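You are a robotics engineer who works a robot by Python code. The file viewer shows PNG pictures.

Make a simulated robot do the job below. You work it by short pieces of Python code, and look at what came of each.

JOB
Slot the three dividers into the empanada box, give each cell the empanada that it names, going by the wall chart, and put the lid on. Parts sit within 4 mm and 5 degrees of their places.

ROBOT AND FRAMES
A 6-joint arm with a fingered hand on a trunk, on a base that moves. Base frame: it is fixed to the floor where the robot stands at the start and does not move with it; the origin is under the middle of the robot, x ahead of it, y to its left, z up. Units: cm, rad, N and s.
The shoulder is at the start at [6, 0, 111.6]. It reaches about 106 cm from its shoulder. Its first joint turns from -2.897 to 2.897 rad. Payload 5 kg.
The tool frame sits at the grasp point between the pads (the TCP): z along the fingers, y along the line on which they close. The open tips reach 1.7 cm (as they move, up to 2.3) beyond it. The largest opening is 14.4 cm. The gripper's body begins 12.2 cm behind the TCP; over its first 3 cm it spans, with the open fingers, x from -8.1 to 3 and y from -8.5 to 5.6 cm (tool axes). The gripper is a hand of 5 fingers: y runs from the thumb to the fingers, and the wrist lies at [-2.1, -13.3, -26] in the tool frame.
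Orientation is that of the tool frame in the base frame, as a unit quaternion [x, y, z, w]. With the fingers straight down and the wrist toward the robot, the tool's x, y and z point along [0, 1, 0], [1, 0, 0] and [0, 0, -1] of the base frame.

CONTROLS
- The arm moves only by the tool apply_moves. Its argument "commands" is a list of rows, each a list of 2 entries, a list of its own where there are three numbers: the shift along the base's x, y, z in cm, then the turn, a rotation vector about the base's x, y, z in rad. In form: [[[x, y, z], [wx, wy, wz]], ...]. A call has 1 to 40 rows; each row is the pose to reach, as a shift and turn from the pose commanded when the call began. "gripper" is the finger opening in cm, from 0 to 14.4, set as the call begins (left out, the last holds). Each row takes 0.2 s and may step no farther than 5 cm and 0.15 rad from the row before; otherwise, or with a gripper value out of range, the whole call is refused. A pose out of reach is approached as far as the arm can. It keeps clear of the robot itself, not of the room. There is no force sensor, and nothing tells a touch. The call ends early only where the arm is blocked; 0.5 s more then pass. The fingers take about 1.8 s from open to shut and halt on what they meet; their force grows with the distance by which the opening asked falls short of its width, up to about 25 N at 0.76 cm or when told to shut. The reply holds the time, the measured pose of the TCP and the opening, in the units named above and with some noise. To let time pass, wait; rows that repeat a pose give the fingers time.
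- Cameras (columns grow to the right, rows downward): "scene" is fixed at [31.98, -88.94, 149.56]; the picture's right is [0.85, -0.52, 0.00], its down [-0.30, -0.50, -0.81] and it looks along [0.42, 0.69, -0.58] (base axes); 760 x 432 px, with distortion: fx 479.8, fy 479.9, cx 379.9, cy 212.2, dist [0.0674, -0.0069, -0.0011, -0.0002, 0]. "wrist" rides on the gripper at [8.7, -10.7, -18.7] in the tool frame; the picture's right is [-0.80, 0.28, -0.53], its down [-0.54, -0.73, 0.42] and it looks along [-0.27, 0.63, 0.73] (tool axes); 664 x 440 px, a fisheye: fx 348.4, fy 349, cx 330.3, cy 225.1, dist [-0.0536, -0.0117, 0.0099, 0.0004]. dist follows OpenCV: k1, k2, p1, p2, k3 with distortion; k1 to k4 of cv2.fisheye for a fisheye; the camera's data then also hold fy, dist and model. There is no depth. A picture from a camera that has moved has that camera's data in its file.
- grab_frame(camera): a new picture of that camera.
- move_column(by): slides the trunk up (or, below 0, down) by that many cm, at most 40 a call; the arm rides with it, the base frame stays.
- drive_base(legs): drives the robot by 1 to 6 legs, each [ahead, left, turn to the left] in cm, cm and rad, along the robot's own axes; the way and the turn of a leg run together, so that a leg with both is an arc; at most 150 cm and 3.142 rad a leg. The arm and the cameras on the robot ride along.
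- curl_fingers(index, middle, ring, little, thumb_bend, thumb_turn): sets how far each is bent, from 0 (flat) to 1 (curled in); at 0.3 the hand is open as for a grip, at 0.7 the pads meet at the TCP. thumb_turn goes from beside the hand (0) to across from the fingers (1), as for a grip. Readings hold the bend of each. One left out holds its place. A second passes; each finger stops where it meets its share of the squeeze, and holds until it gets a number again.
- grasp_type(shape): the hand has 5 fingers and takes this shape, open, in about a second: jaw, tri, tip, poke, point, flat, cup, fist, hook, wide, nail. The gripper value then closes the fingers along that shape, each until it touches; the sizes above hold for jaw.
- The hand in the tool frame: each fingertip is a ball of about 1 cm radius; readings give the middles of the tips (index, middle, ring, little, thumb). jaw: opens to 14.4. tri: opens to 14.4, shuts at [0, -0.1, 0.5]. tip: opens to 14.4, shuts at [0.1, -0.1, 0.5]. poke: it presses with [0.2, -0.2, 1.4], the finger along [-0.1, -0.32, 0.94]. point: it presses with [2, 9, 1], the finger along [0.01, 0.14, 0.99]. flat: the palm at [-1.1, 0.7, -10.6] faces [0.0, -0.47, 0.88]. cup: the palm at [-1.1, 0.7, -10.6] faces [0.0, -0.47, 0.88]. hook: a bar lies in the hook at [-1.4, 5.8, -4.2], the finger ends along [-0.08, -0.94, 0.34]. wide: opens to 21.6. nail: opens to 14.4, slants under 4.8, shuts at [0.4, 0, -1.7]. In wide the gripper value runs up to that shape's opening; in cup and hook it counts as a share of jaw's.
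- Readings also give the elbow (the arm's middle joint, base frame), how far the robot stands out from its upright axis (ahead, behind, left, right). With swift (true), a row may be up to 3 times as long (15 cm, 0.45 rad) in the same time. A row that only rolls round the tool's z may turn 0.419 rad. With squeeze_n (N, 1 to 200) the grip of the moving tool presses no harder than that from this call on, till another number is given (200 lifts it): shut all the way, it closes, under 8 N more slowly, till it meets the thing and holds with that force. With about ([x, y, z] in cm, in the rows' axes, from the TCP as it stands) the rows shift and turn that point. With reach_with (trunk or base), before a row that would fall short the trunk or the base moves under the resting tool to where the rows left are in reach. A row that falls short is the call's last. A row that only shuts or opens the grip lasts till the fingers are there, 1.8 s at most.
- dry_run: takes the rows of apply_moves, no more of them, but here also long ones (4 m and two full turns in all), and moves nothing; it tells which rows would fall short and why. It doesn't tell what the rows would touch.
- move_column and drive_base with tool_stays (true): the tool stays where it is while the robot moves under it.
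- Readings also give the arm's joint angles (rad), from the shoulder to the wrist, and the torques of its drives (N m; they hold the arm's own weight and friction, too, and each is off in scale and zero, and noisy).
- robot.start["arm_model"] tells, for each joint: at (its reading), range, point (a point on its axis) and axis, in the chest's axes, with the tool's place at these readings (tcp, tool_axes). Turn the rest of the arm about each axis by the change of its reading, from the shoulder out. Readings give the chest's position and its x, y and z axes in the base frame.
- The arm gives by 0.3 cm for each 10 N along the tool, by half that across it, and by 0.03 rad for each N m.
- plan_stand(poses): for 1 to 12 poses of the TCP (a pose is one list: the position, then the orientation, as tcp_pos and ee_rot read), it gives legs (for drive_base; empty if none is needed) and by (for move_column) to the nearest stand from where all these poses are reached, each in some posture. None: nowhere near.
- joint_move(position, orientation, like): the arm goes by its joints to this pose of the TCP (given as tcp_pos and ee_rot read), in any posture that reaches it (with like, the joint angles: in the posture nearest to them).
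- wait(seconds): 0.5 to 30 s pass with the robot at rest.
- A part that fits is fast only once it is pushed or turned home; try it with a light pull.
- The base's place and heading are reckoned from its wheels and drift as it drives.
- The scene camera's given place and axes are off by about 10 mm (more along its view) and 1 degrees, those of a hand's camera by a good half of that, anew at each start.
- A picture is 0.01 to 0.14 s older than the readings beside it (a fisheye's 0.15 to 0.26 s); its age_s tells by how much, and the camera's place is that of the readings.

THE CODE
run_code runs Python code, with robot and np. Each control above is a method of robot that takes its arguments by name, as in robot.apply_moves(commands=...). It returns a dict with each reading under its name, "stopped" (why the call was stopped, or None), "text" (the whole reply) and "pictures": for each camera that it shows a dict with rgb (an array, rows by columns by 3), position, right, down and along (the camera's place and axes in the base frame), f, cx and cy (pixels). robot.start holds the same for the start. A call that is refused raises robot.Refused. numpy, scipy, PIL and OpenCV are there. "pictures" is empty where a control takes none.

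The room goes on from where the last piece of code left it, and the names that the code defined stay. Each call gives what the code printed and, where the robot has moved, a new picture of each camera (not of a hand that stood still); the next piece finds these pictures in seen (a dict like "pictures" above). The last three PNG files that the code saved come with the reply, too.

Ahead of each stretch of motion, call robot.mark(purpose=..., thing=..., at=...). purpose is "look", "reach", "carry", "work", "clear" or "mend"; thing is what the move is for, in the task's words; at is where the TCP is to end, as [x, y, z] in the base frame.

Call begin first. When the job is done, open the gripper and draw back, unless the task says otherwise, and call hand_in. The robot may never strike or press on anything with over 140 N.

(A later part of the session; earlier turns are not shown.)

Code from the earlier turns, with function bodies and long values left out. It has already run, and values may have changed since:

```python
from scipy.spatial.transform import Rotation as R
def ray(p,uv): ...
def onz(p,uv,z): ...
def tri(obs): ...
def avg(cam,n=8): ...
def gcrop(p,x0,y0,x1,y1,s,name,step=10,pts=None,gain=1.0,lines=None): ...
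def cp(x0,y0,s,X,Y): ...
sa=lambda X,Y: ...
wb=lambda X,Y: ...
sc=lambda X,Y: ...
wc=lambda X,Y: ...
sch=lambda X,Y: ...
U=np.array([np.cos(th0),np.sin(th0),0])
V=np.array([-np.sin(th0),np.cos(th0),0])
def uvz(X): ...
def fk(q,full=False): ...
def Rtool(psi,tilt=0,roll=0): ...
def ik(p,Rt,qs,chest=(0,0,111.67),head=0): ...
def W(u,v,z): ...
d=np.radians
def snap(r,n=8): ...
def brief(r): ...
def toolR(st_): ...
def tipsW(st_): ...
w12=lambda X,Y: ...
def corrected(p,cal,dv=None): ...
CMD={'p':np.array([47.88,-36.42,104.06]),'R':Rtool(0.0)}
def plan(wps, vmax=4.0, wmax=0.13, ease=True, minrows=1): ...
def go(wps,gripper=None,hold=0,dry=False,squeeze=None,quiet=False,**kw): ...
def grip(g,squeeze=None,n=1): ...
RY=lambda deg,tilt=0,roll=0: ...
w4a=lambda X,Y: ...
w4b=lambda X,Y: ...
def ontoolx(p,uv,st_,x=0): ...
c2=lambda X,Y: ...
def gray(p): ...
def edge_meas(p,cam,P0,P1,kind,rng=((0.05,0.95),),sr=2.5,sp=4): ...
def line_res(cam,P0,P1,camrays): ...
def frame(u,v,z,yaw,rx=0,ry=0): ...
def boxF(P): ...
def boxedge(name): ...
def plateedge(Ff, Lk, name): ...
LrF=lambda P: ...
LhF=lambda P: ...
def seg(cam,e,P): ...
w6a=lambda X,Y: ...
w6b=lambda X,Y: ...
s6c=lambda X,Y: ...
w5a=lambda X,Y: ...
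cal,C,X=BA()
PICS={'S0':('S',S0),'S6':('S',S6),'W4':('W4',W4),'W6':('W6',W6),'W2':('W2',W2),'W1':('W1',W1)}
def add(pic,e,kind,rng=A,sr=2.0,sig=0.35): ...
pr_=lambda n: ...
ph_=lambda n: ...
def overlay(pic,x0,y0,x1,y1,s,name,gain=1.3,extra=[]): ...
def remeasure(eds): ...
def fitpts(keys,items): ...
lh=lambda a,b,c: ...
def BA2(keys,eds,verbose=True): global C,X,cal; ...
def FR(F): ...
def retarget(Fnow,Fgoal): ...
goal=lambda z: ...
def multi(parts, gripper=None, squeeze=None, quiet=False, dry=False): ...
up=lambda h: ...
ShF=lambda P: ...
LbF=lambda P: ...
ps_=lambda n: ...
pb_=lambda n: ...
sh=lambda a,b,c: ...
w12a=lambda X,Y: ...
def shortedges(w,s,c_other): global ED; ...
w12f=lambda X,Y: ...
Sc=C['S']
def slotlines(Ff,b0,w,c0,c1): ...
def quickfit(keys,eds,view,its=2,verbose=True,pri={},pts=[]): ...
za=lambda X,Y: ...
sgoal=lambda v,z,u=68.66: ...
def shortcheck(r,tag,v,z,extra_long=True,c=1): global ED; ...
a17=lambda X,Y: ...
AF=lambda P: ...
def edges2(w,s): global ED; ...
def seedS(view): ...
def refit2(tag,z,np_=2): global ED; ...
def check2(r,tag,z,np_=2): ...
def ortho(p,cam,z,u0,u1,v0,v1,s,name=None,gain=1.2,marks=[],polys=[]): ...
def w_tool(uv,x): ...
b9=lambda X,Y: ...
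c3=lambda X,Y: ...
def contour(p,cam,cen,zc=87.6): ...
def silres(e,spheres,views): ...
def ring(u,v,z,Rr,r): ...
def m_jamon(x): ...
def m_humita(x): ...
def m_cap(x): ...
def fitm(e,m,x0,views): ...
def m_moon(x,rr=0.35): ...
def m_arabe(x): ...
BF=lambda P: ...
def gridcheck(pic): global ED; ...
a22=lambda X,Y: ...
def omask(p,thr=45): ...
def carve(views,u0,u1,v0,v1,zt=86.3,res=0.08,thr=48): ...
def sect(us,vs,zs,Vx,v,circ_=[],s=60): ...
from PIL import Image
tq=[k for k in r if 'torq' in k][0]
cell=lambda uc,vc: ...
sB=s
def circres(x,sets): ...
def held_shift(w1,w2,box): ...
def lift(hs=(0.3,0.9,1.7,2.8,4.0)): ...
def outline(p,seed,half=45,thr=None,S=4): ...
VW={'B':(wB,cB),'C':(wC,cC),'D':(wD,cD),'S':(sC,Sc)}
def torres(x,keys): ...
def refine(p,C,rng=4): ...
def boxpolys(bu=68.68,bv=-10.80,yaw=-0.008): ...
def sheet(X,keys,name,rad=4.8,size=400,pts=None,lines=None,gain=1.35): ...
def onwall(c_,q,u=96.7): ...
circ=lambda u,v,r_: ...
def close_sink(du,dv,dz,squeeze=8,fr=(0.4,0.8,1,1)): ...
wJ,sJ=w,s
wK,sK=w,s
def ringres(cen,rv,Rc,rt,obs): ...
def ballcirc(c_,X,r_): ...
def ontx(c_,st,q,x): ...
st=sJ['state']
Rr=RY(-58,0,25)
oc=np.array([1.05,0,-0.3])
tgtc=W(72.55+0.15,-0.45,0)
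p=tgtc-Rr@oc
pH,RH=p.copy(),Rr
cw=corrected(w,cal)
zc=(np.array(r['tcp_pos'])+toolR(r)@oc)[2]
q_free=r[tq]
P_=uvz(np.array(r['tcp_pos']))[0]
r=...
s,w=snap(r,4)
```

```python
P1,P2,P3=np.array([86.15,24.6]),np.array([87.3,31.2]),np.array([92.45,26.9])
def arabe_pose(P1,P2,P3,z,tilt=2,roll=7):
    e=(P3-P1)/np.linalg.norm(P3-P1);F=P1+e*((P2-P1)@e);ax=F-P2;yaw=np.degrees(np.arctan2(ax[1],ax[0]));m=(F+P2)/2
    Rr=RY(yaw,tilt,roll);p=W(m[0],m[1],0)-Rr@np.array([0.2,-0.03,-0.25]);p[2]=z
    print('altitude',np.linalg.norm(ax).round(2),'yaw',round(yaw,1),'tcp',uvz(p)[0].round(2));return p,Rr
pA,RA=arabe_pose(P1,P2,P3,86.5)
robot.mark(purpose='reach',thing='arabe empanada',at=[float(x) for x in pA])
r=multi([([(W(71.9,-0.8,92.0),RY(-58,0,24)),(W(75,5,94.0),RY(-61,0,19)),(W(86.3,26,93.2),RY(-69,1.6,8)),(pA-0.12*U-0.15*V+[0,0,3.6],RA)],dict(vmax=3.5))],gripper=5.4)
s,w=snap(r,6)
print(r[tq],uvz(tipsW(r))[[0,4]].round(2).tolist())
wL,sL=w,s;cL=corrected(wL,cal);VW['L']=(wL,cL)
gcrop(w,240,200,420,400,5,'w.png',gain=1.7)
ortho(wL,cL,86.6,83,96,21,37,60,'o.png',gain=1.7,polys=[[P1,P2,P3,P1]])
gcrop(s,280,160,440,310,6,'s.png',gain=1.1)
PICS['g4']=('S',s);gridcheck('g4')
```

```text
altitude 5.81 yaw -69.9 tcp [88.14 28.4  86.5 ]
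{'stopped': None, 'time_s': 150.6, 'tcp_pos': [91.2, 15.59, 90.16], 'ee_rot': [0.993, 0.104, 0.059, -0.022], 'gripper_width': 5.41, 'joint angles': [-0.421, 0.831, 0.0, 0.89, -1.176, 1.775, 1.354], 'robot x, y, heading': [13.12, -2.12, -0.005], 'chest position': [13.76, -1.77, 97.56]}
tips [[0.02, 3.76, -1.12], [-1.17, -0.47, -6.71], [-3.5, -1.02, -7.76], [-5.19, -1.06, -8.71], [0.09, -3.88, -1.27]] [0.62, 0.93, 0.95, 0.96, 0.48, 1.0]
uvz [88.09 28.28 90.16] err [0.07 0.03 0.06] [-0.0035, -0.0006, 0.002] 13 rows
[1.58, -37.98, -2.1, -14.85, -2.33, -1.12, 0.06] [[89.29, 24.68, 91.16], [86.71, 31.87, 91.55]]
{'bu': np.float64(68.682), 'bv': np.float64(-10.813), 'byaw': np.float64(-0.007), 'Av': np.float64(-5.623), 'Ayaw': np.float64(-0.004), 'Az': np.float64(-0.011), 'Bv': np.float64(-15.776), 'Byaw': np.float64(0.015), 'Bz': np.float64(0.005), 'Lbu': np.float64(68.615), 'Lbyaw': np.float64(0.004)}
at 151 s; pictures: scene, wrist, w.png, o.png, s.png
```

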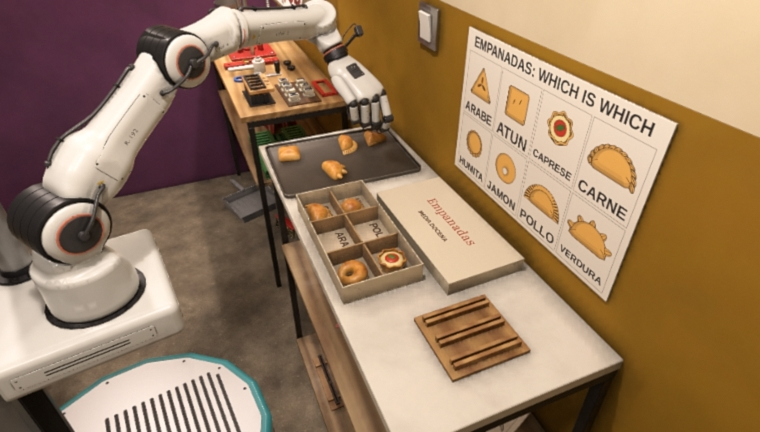

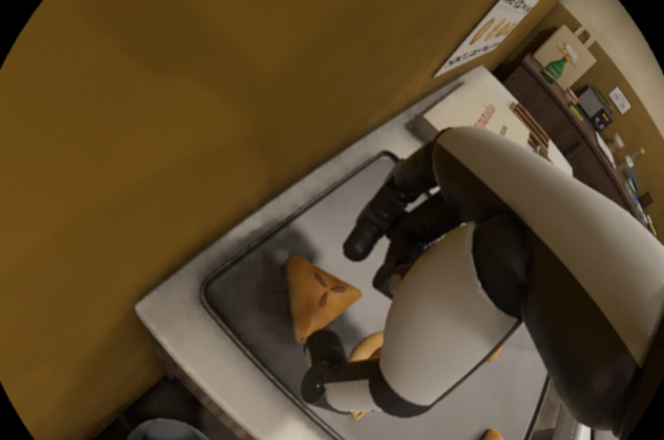

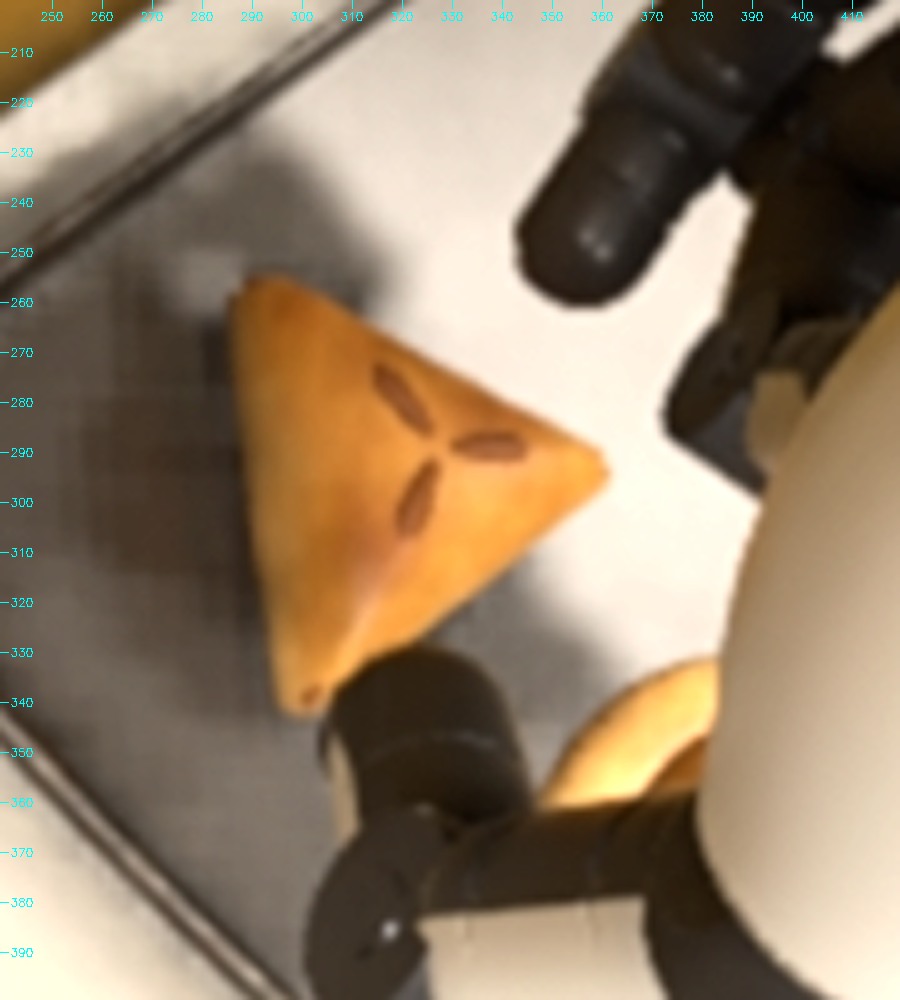

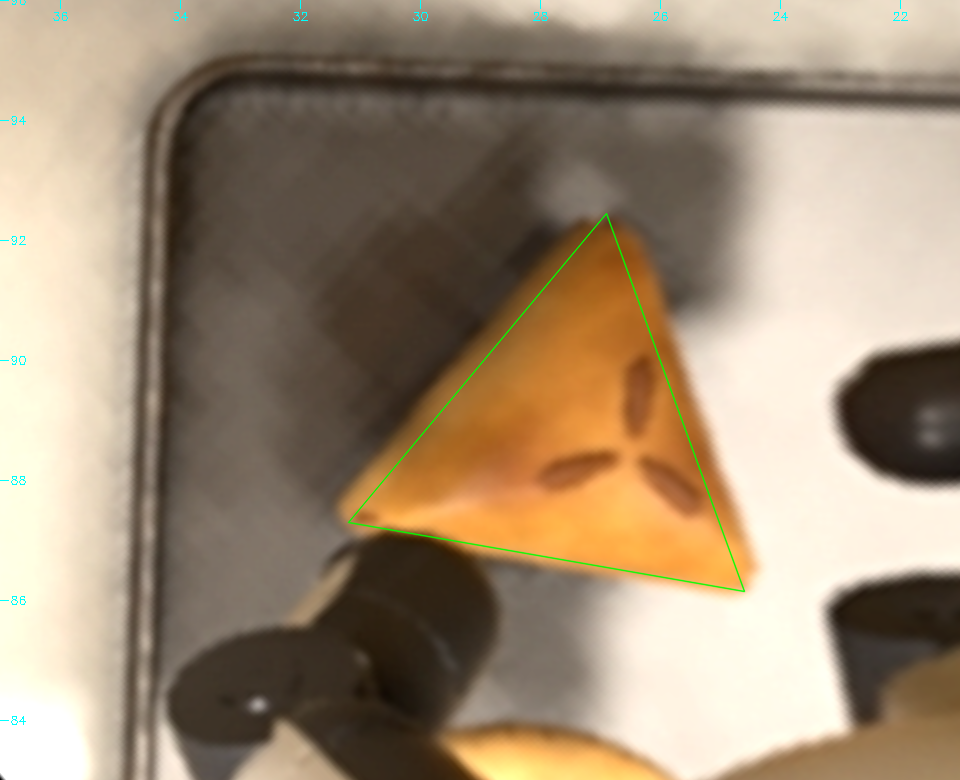

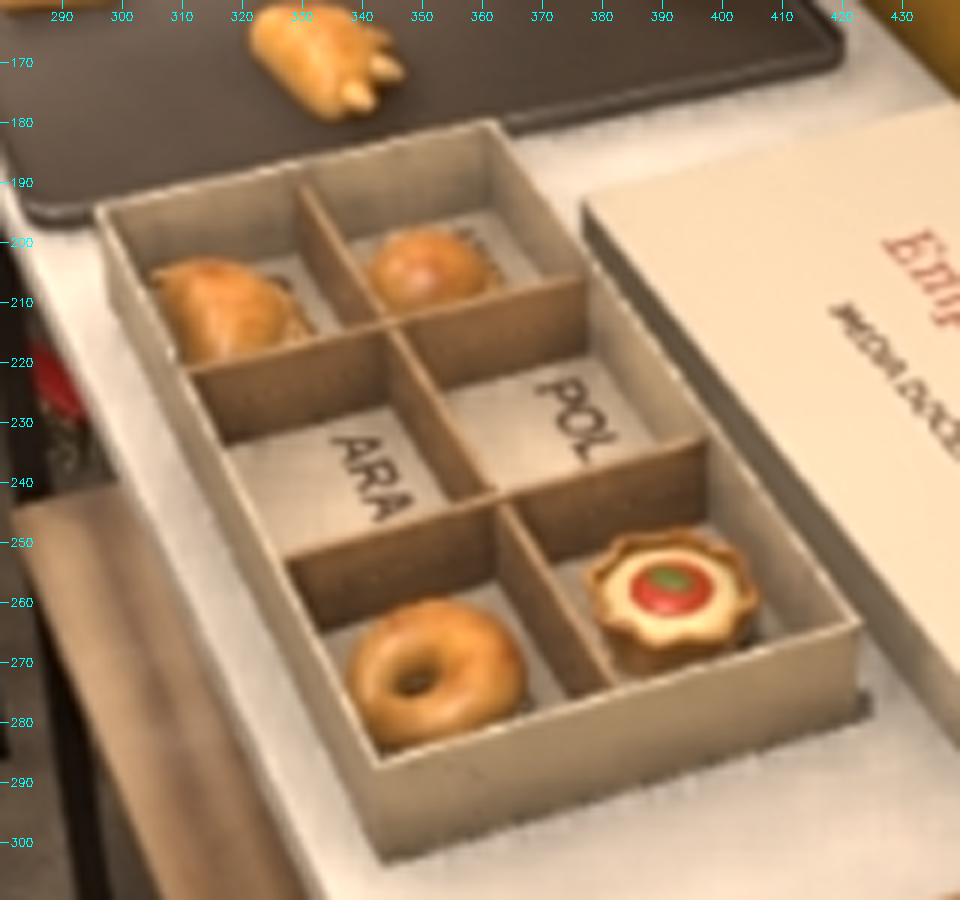

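```python
q_free=r[tq]
c0=uvz(CMD['p'])[0]
r=go([(W(c0[0]+0.08,c0[1]+0.1,86.55),RA)],vmax=1.2)
T=uvz(tipsW(r));print(q_free,r[tq],T[[0,4]].round(2).tolist())
s,w=snap(r,4);wM,sM=w,s
cw=corrected(w,cal);cM=cw
def nails(st,fw=0.45,dn=(1.17,1.3)):
    F=np.array(st['fingertips']);N=np.array([F[0]+[0,-fw,dn[0]],F[4]+[0,fw,dn[1]]]);return np.array(st['tcp_pos'])+N@toolR(st).T
N=uvz(nails(r));print(N.round(2))
gcrop(w,260,200,420,400,5,'w.png',gain=1.8)
ortho(w,cw,86.5,83,96,21,37,60,'o.png',gain=1.8,marks=N[:,:2],polys=[N[:,:2]])
```

```text
{'stopped': None, 'time_s': 152.0, 'tcp_pos': [91.13, 15.69, 86.54], 'ee_rot': [0.993, 0.104, 0.059, -0.022], 'gripper_width': 5.42, 'joint angles': [-0.422, 0.843, 0.0, 0.956, -1.145, 1.689, 1.44], 'robot x, y, heading': [13.13, -2.12, -0.005], 'chest position': [13.76, -1.77, 97.56]}
tips [[0.02, 3.76, -1.12], [-1.17, -0.47, -6.71], [-3.5, -1.02, -7.76], [-5.19, -1.06, -8.71], [0.09, -3.88, -1.27]] [0.61, 0.93, 0.95, 0.96, 0.48, 1.0]
uvz [88.01 28.37 86.54] err [-0.09  0.04 -0.01] [-0.0035, -0.0006, 0.002] 5 rows
[1.58, -37.98, -2.1, -14.85, -2.33, -1.12, 0.06] [1.0, -38.18, -1.82, -15.22, -2.26, -0.89, 0.12] [[89.21, 24.77, 87.54], [86.63, 31.95, 87.93]]
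[[89.17 25.28 86.39]
 [86.92 31.62 86.63]]
at 152 s; pictures: scene, wrist, w.png, o.png
```

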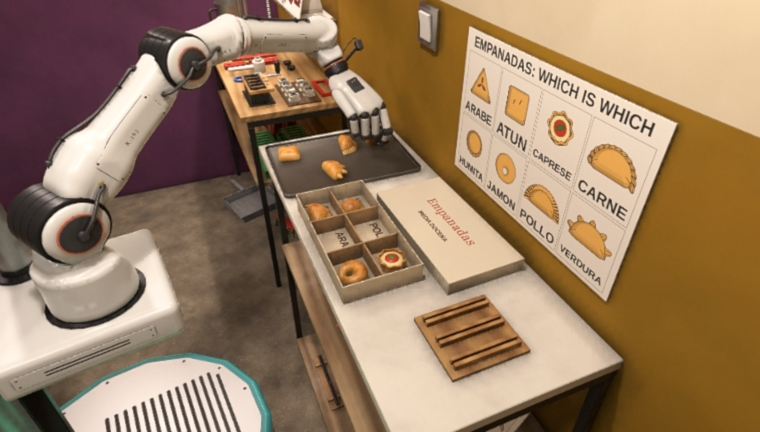

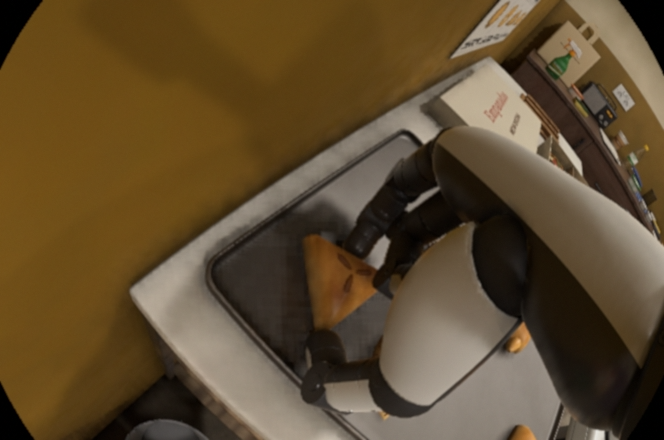

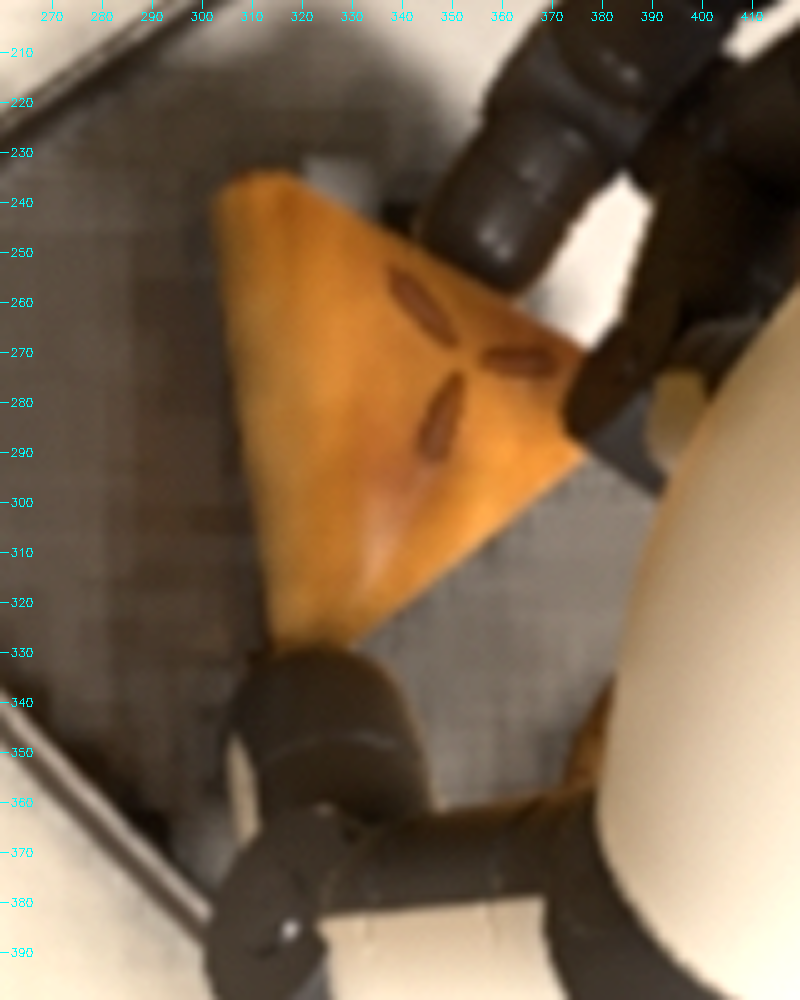

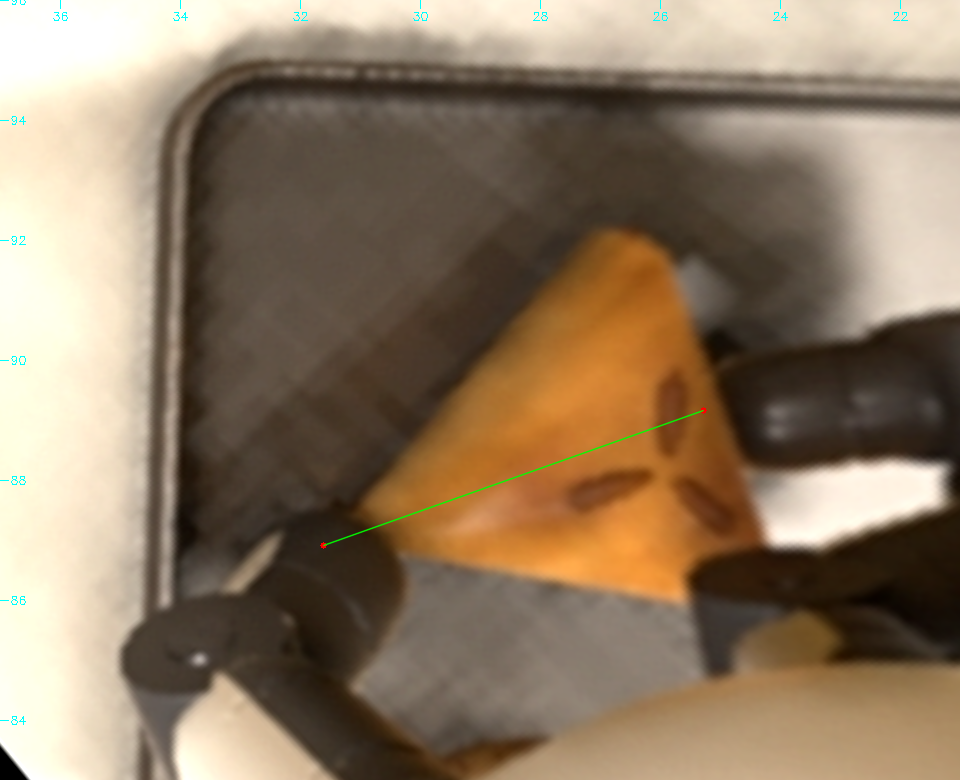

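```python
Dxy=0.14*U-0.26*V
rows=[[(Dxy*a+np.array([0,0,z])).round(3).tolist(),[0,0,0]] for a,z in ((0.8,0),(1,-0.08),(1,-0.18),(1,-0.22))]
r=robot.apply_moves(commands=rows,gripper=0,squeeze_n=8);CMD['p']=CMD['p']+Dxy+[0,0,-0.22]
brief(r);print(r[tq])
r=robot.wait(seconds=1.0);brief(r);print(uvz(np.array(r['tcp_pos'])),r[tq],uvz(tipsW(r))[[0,4]].round(2).tolist())
s,w=snap(r,4);wN,sN=w,s;cN=corrected(w,cal)
N=uvz(nails(r));print(N.round(2))
gcrop(w,260,200,420,400,5,'w.png',gain=1.8)
ortho(w,cN,86.5,83,96,21,37,60,'o.png',gain=1.8,marks=N[:,:2],polys=[N[:,:2]])
```

```text
{'stopped': None, 'time_s': 153.3, 'tcp_pos': [91.39, 15.43, 86.47], 'ee_rot': [0.993, 0.104, 0.059, -0.022], 'gripper_width': 3.43, 'joint angles': [-0.417, 0.846, 0.0, 0.955, -1.145, 1.684, 1.438], 'robot x, y, heading': [13.13, -2.12, -0.005], 'chest position': [13.76, -1.77, 97.56]}
tips [[0.28, 2.51, -1.75], [-1.12, -0.47, -7.05], [-3.49, -1.06, -8.11], [-5.12, -1.1, -9.03], [0.24, -2.97, -1.81]] [0.72, 0.95, 0.96, 0.97, 0.48, 1.0]
[0.43, -37.96, -1.13, -14.89, -2.3, -0.92, 0.16]
{'stopped': None, 'time_s': 154.3, 'tcp_pos': [91.39, 15.43, 86.47], 'ee_rot': [0.993, 0.104, 0.059, -0.022], 'gripper_width': 1.2, 'joint angles': [-0.417, 0.846, 0.0, 0.955, -1.145, 1.684, 1.438], 'robot x, y, heading': [13.13, -2.12, -0.005], 'chest position': [13.76, -1.77, 97.56]}
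tips [[0.46, 1.15, -1.48], [-1.23, -0.52, -6.65], [-3.52, -1.01, -7.86], [-5.04, -1.13, -8.81], [0.17, -2.89, -1.75]] [0.74, 0.93, 0.95, 0.96, 0.48, 1.0]
[[88.3  28.15 86.47]] [0.56, -38.14, -1.47, -15.06, -2.38, -0.82, 0.1] [[88.98, 27.12, 87.96], [87.29, 30.8, 88.32]]
[[88.94 27.63 86.81]
 [87.58 30.47 87.01]]
at 154 s; pictures: scene, wrist, w.png, o.png
```

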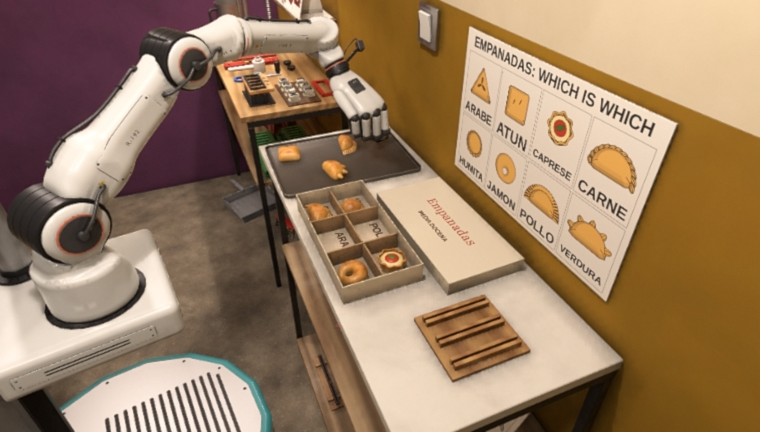

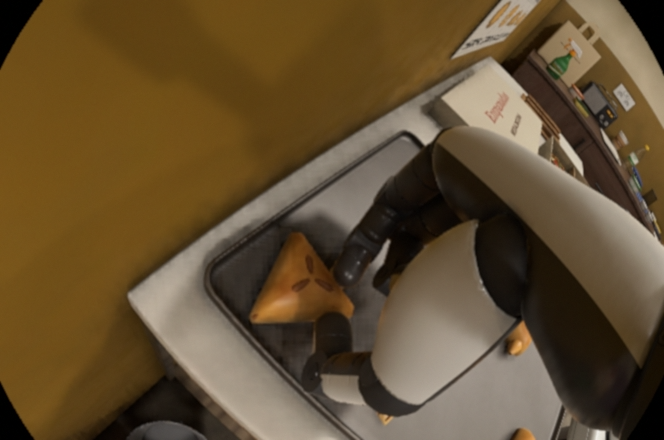

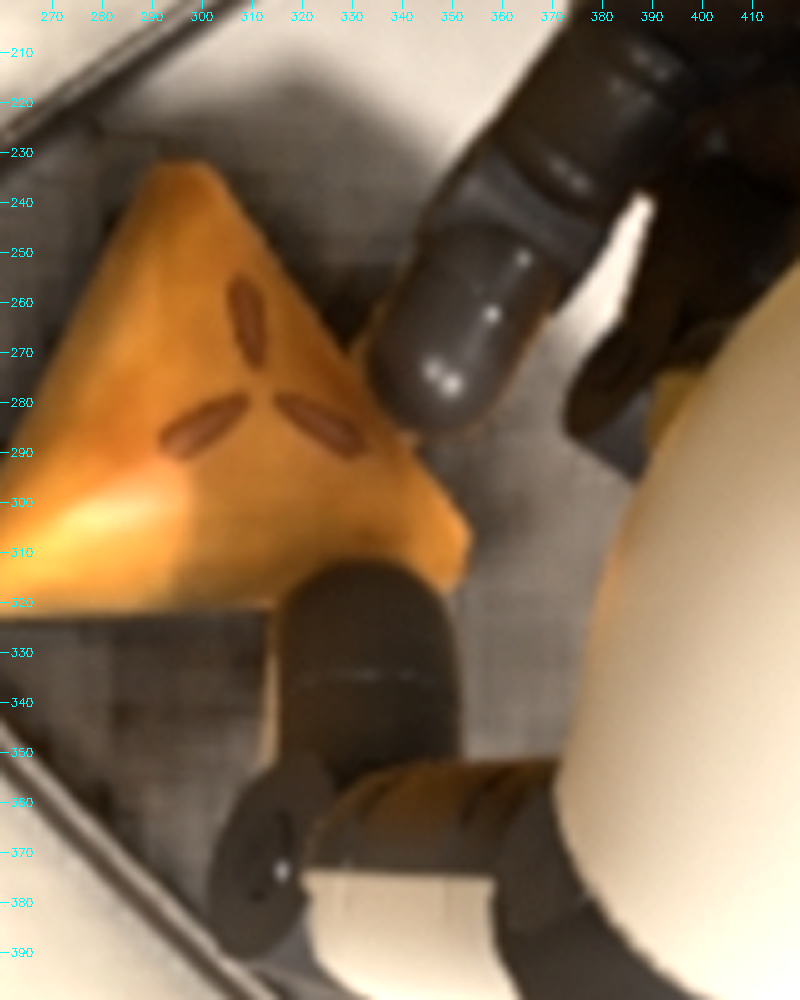

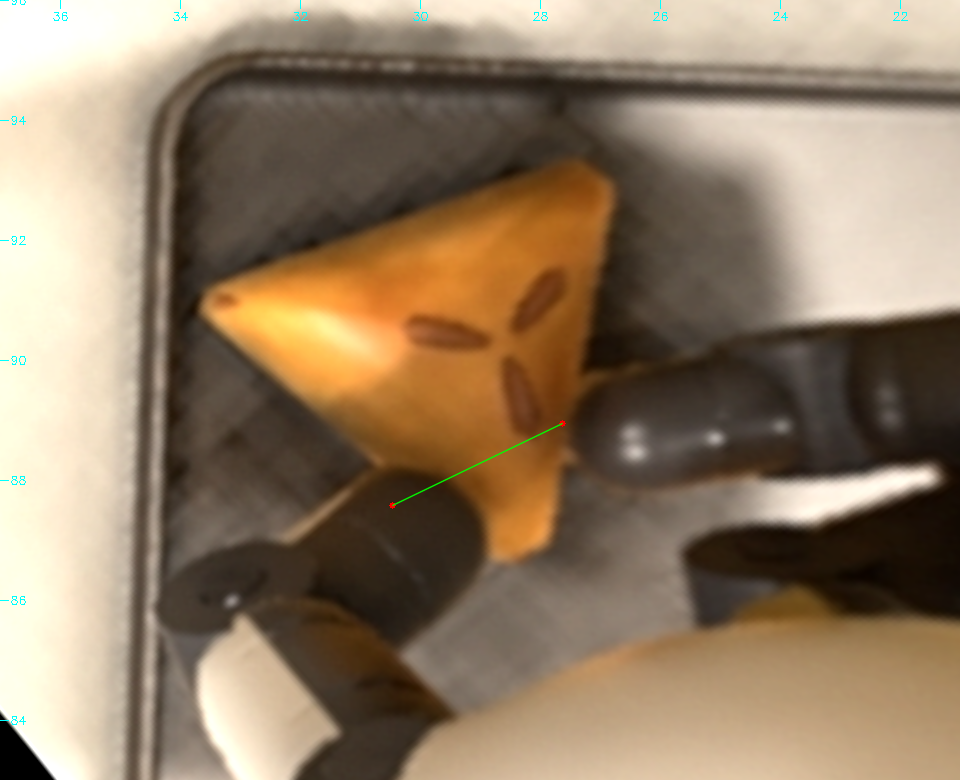

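```python
r=robot.wait(seconds=0.5);brief(r);print(uvz(np.array(r['tcp_pos'])),r[tq],uvz(tipsW(r))[[0,4]].round(2).tolist())
s,w=snap(r,6);wO,sO=w,s;cO=corrected(w,cal)
N=uvz(nails(r));print(N.round(2))
gcrop(w,220,200,400,400,5,'w.png',gain=1.8)
ortho(w,cO,86.5,83,96,21,37,60,'o.png',gain=1.8,marks=N[:,:2],polys=[N[:,:2]])
gcrop(s,325,90,405,160,12,'s.png',gain=1.2)
```

```text
{'stopped': None, 'time_s': 154.9, 'tcp_pos': [91.39, 15.43, 86.51], 'ee_rot': [0.993, 0.104, 0.059, -0.022], 'gripper_width': 0.5, 'joint angles': [-0.417, 0.846, 0.0, 0.955, -1.145, 1.684, 1.438], 'robot x, y, heading': [13.13, -2.12, -0.005], 'chest position': [13.76, -1.77, 97.56]}
tips [[0.58, 0.72, -1.64], [-1.2, -0.47, -7.53], [-3.5, -0.98, -8.54], [-5.09, -1.03, -9.36], [0.25, -2.04, -1.87]] [0.75, 0.97, 0.98, 0.99, 0.49, 1.0]
[[88.3  28.15 86.51]] [0.59, -37.45, -1.71, -14.95, -2.21, -0.86, 0.1] [[88.92, 27.56, 88.18], [87.64, 30.02, 88.46]]
[[88.89 28.06 87.04]
 [87.93 29.69 87.16]]
at 155 s; pictures: scene, wrist, w.png, o.png, s.png
```

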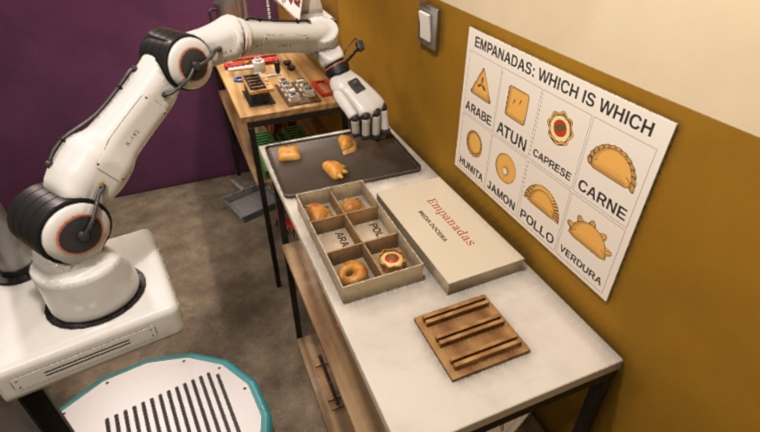

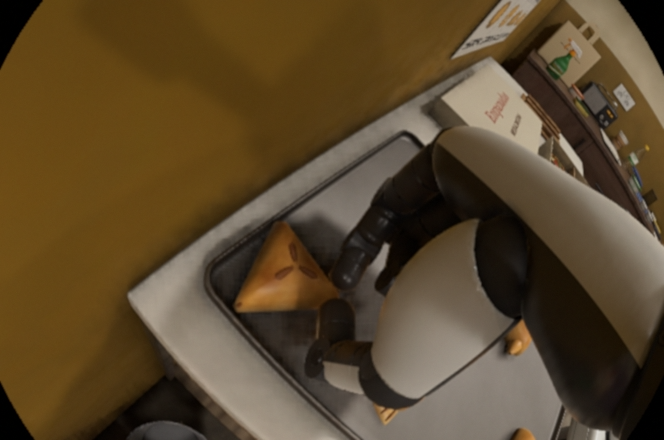

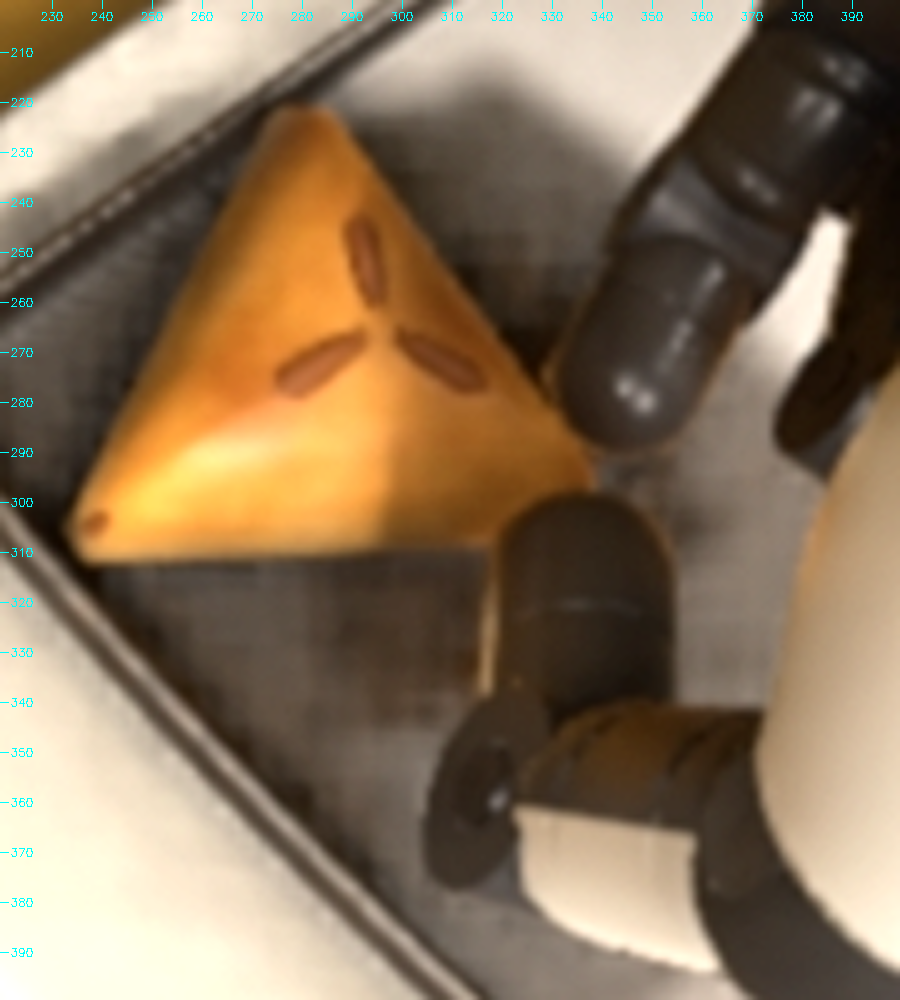

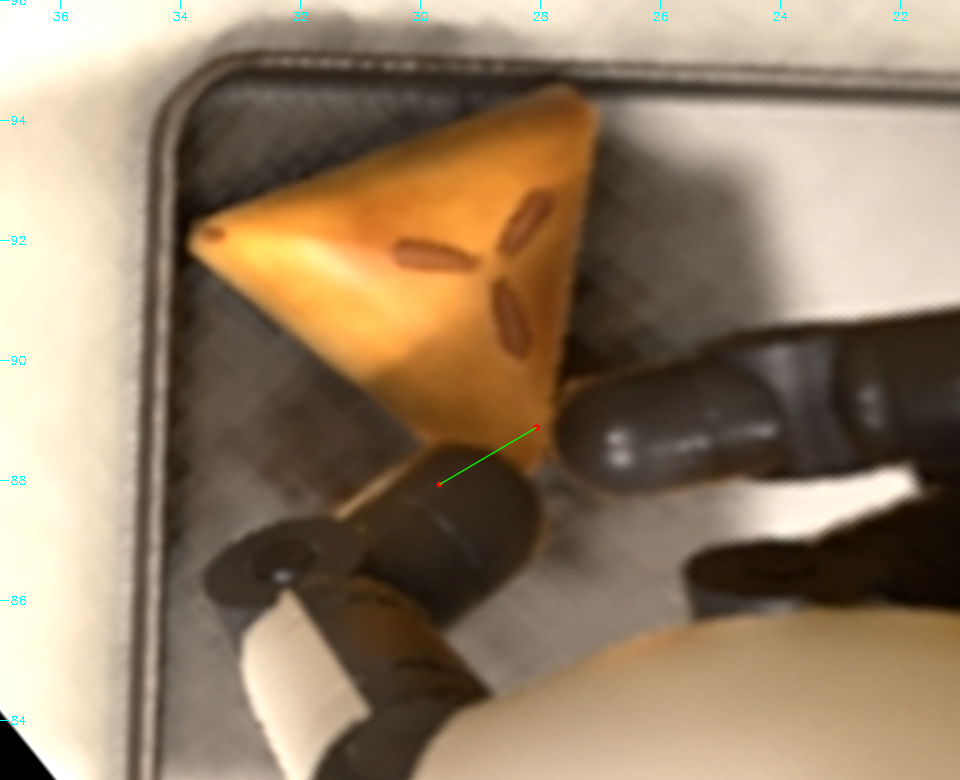

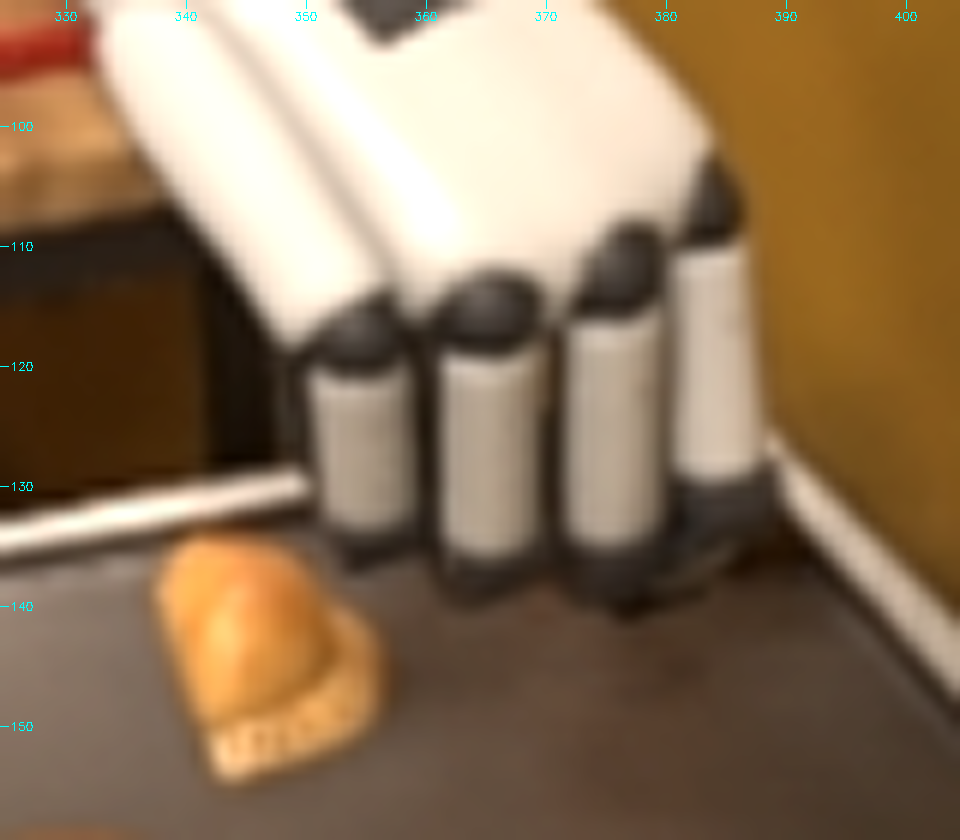

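```python
robot.mark(purpose='reach',thing='pollo empanada',at=[float(x) for x in W(81.07,27.46,85.9)])
c0=uvz(CMD['p'])[0]
r=multi([([(W(c0[0]-0.35,c0[1]-0.1,87.6),RA),(W(86.8,27.9,90.4),RY(-60,1.5,6)),(W(82.2,27.5,91.0),RY(-15,0.3,1)),(W(81.05,27.4,89.9),RY(-6))],dict(vmax=2.5,wmax=0.12))],gripper=4.85)
s,w=snap(r,6)
print(r[tq],uvz(tipsW(r))[[0,4]].round(2).tolist())
wP,sP=w,s;cP=corrected(w,cal);VW['P']=(wP,cP)
N=uvz(nails(r))
gcrop(w,230,190,430,400,4,'w.png',gain=1.5)
ortho(w,cP,86.7,75,96,21,36,48,'o.png',gain=1.5,marks=N[:,:2],polys=[[(79.98,32.5),(78.4,23.63)],[(79.19,28.07),(83.72,27.26)]])
gcrop(s,325,100,405,170,12,'s.png',gain=1.2)
```

```text
{'stopped': None, 'time_s': 157.8, 'tcp_pos': [84.04, 15.73, 89.76], 'ee_rot': [0.788, 0.616, 0.0, 0.0], 'gripper_width': 4.9, 'joint angles': [-0.353, 0.342, 0.0, 1.662, -0.782, 0.773, 0.771], 'robot x, y, heading': [13.13, -2.12, -0.005], 'chest position': [13.72, -1.79, 97.56]}
tips [[0.19, 3.38, -1.44], [-1.31, -0.49, -6.73], [-3.51, -1.01, -7.8], [-5.05, -1.25, -8.78], [0.21, -3.64, -1.67]] [0.66, 0.93, 0.95, 0.96, 0.48, 1.0]
uvz [80.99 27.41 89.76] err [-0.06  0.02 -0.14] [0.0, 0.0, 0.0023] 12 rows
[0.8, -29.76, -1.44, -16.75, -1.29, -1.77, 0.12] [[84.37, 27.26, 91.2], [77.39, 28.0, 91.43]]
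at 158 s; pictures: scene, wrist, w.png, o.png, s.png
```

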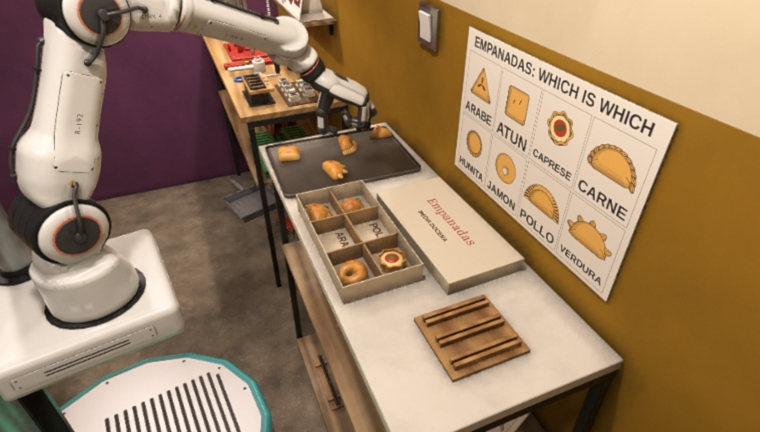

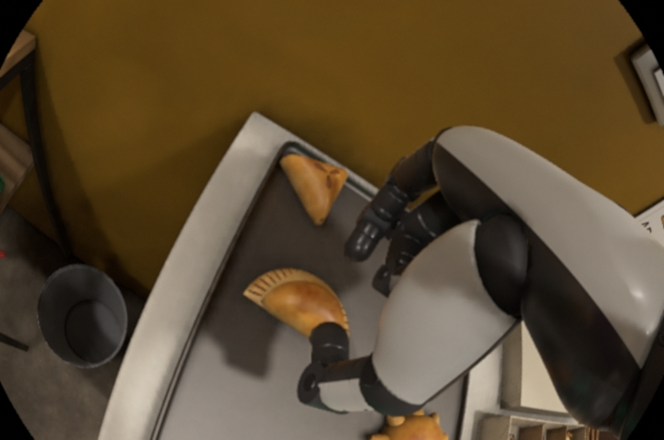

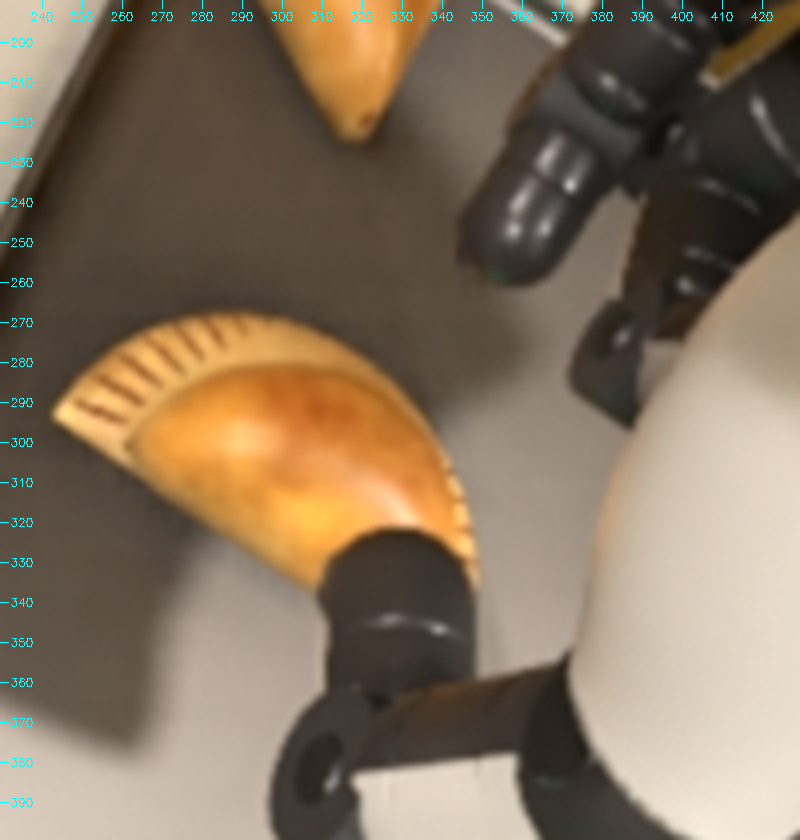

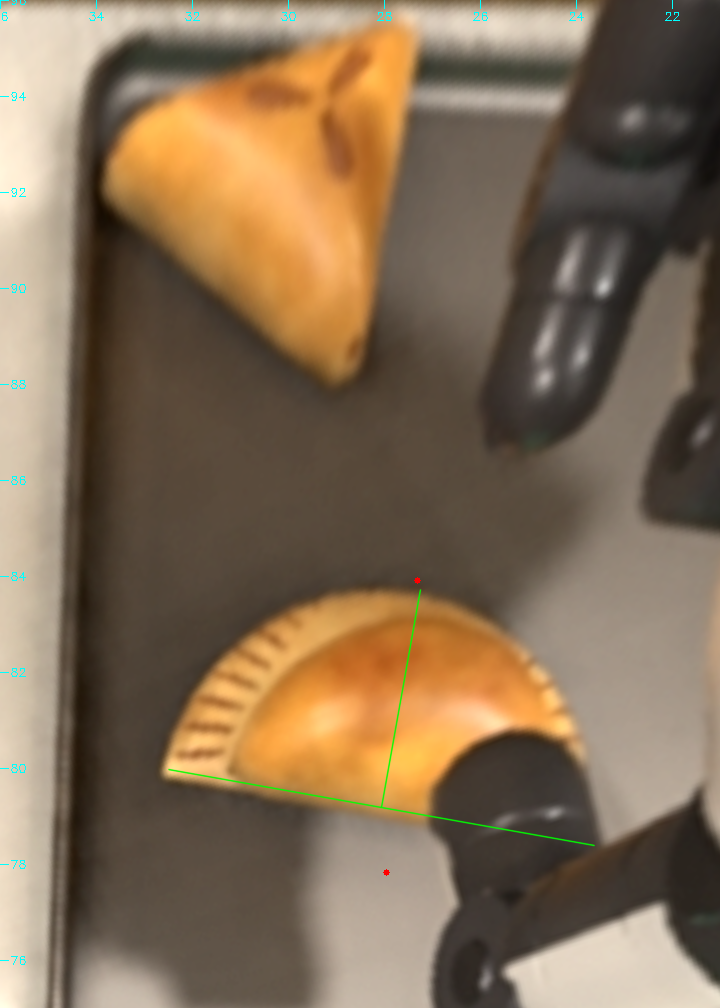

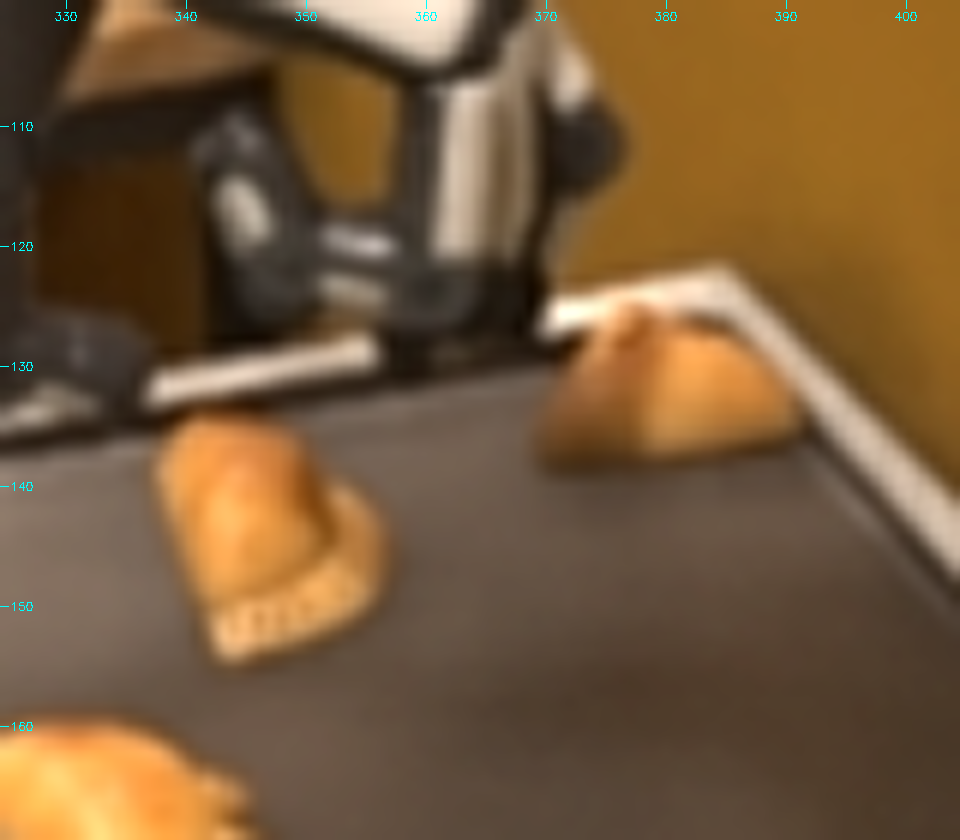

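```python
st=wP['state']
for nm,q,zz in (('index nail corner',cp(230,190,4,462,264),-1.44+1.15),('thumb nail corner',cp(230,190,4,320,598),-1.67+1.3)):
    Rm=toolR(st);o=Rm.T@(cP['position']-np.array(st['tcp_pos']));v=Rm.T@ray(cP,np.array(q))[0];print(nm,(o+v*(zz-o[2])/v[2]).round(2))
q_free=r[tq]
r=go([(W(81.25,27.65,86.05),RY(-6))],vmax=1.2)
print(q_free,r[tq],uvz(tipsW(r))[[0,4]].round(2).tolist())
s,w=snap(r,6);wQ,sQ=w,s;cQ=corrected(w,cal)
N=uvz(nails(r));print(N.round(2))
gcrop(w,250,200,430,380,5,'w.png',gain=1.6)
ortho(w,cQ,86.7,75,88,21,35,60,'o.png',gain=1.5,marks=N[:,:2],polys=[[(79.98,32.5),(78.4,23.63)],[(79.19,28.07),(83.72,27.26)]])
gcrop(s,310,110,390,170,12,'s.png',gain=1.3)
```

```text
index nail corner [ 0.42  3.27 -0.29]
thumb nail corner [ 0.84 -3.5  -0.37]
{'stopped': None, 'time_s': 159.1, 'tcp_pos': [84.38, 15.95, 86.07], 'ee_rot': [0.789, 0.615, 0.0, -0.002], 'gripper_width': 4.9, 'joint angles': [-0.354, 0.387, 0.0, 1.695, -0.824, 0.7, 0.874], 'robot x, y, heading': [13.13, -2.12, -0.005], 'chest position': [13.73, -1.79, 97.56]}
tips [[0.19, 3.38, -1.44], [-1.31, -0.49, -6.73], [-3.51, -1.01, -7.8], [-5.05, -1.25, -8.78], [0.21, -3.64, -1.67]] [0.66, 0.93, 0.95, 0.96, 0.48, 1.0]
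uvz [81.29 27.68 86.07] err [0.04 0.02 0.02] [0.0032, 0.0025, -0.0005] 5 rows
[0.8, -29.76, -1.44, -16.75, -1.29, -1.77, 0.12] [0.88, -30.04, -1.84, -16.96, -1.29, -1.56, 0.13] [[84.68, 27.51, 87.5], [77.7, 28.27, 87.75]]
[[84.23 27.56 86.33]
 [78.14 28.22 86.45]]
at 159 s; pictures: scene, wrist, w.png, o.png, s.png
```

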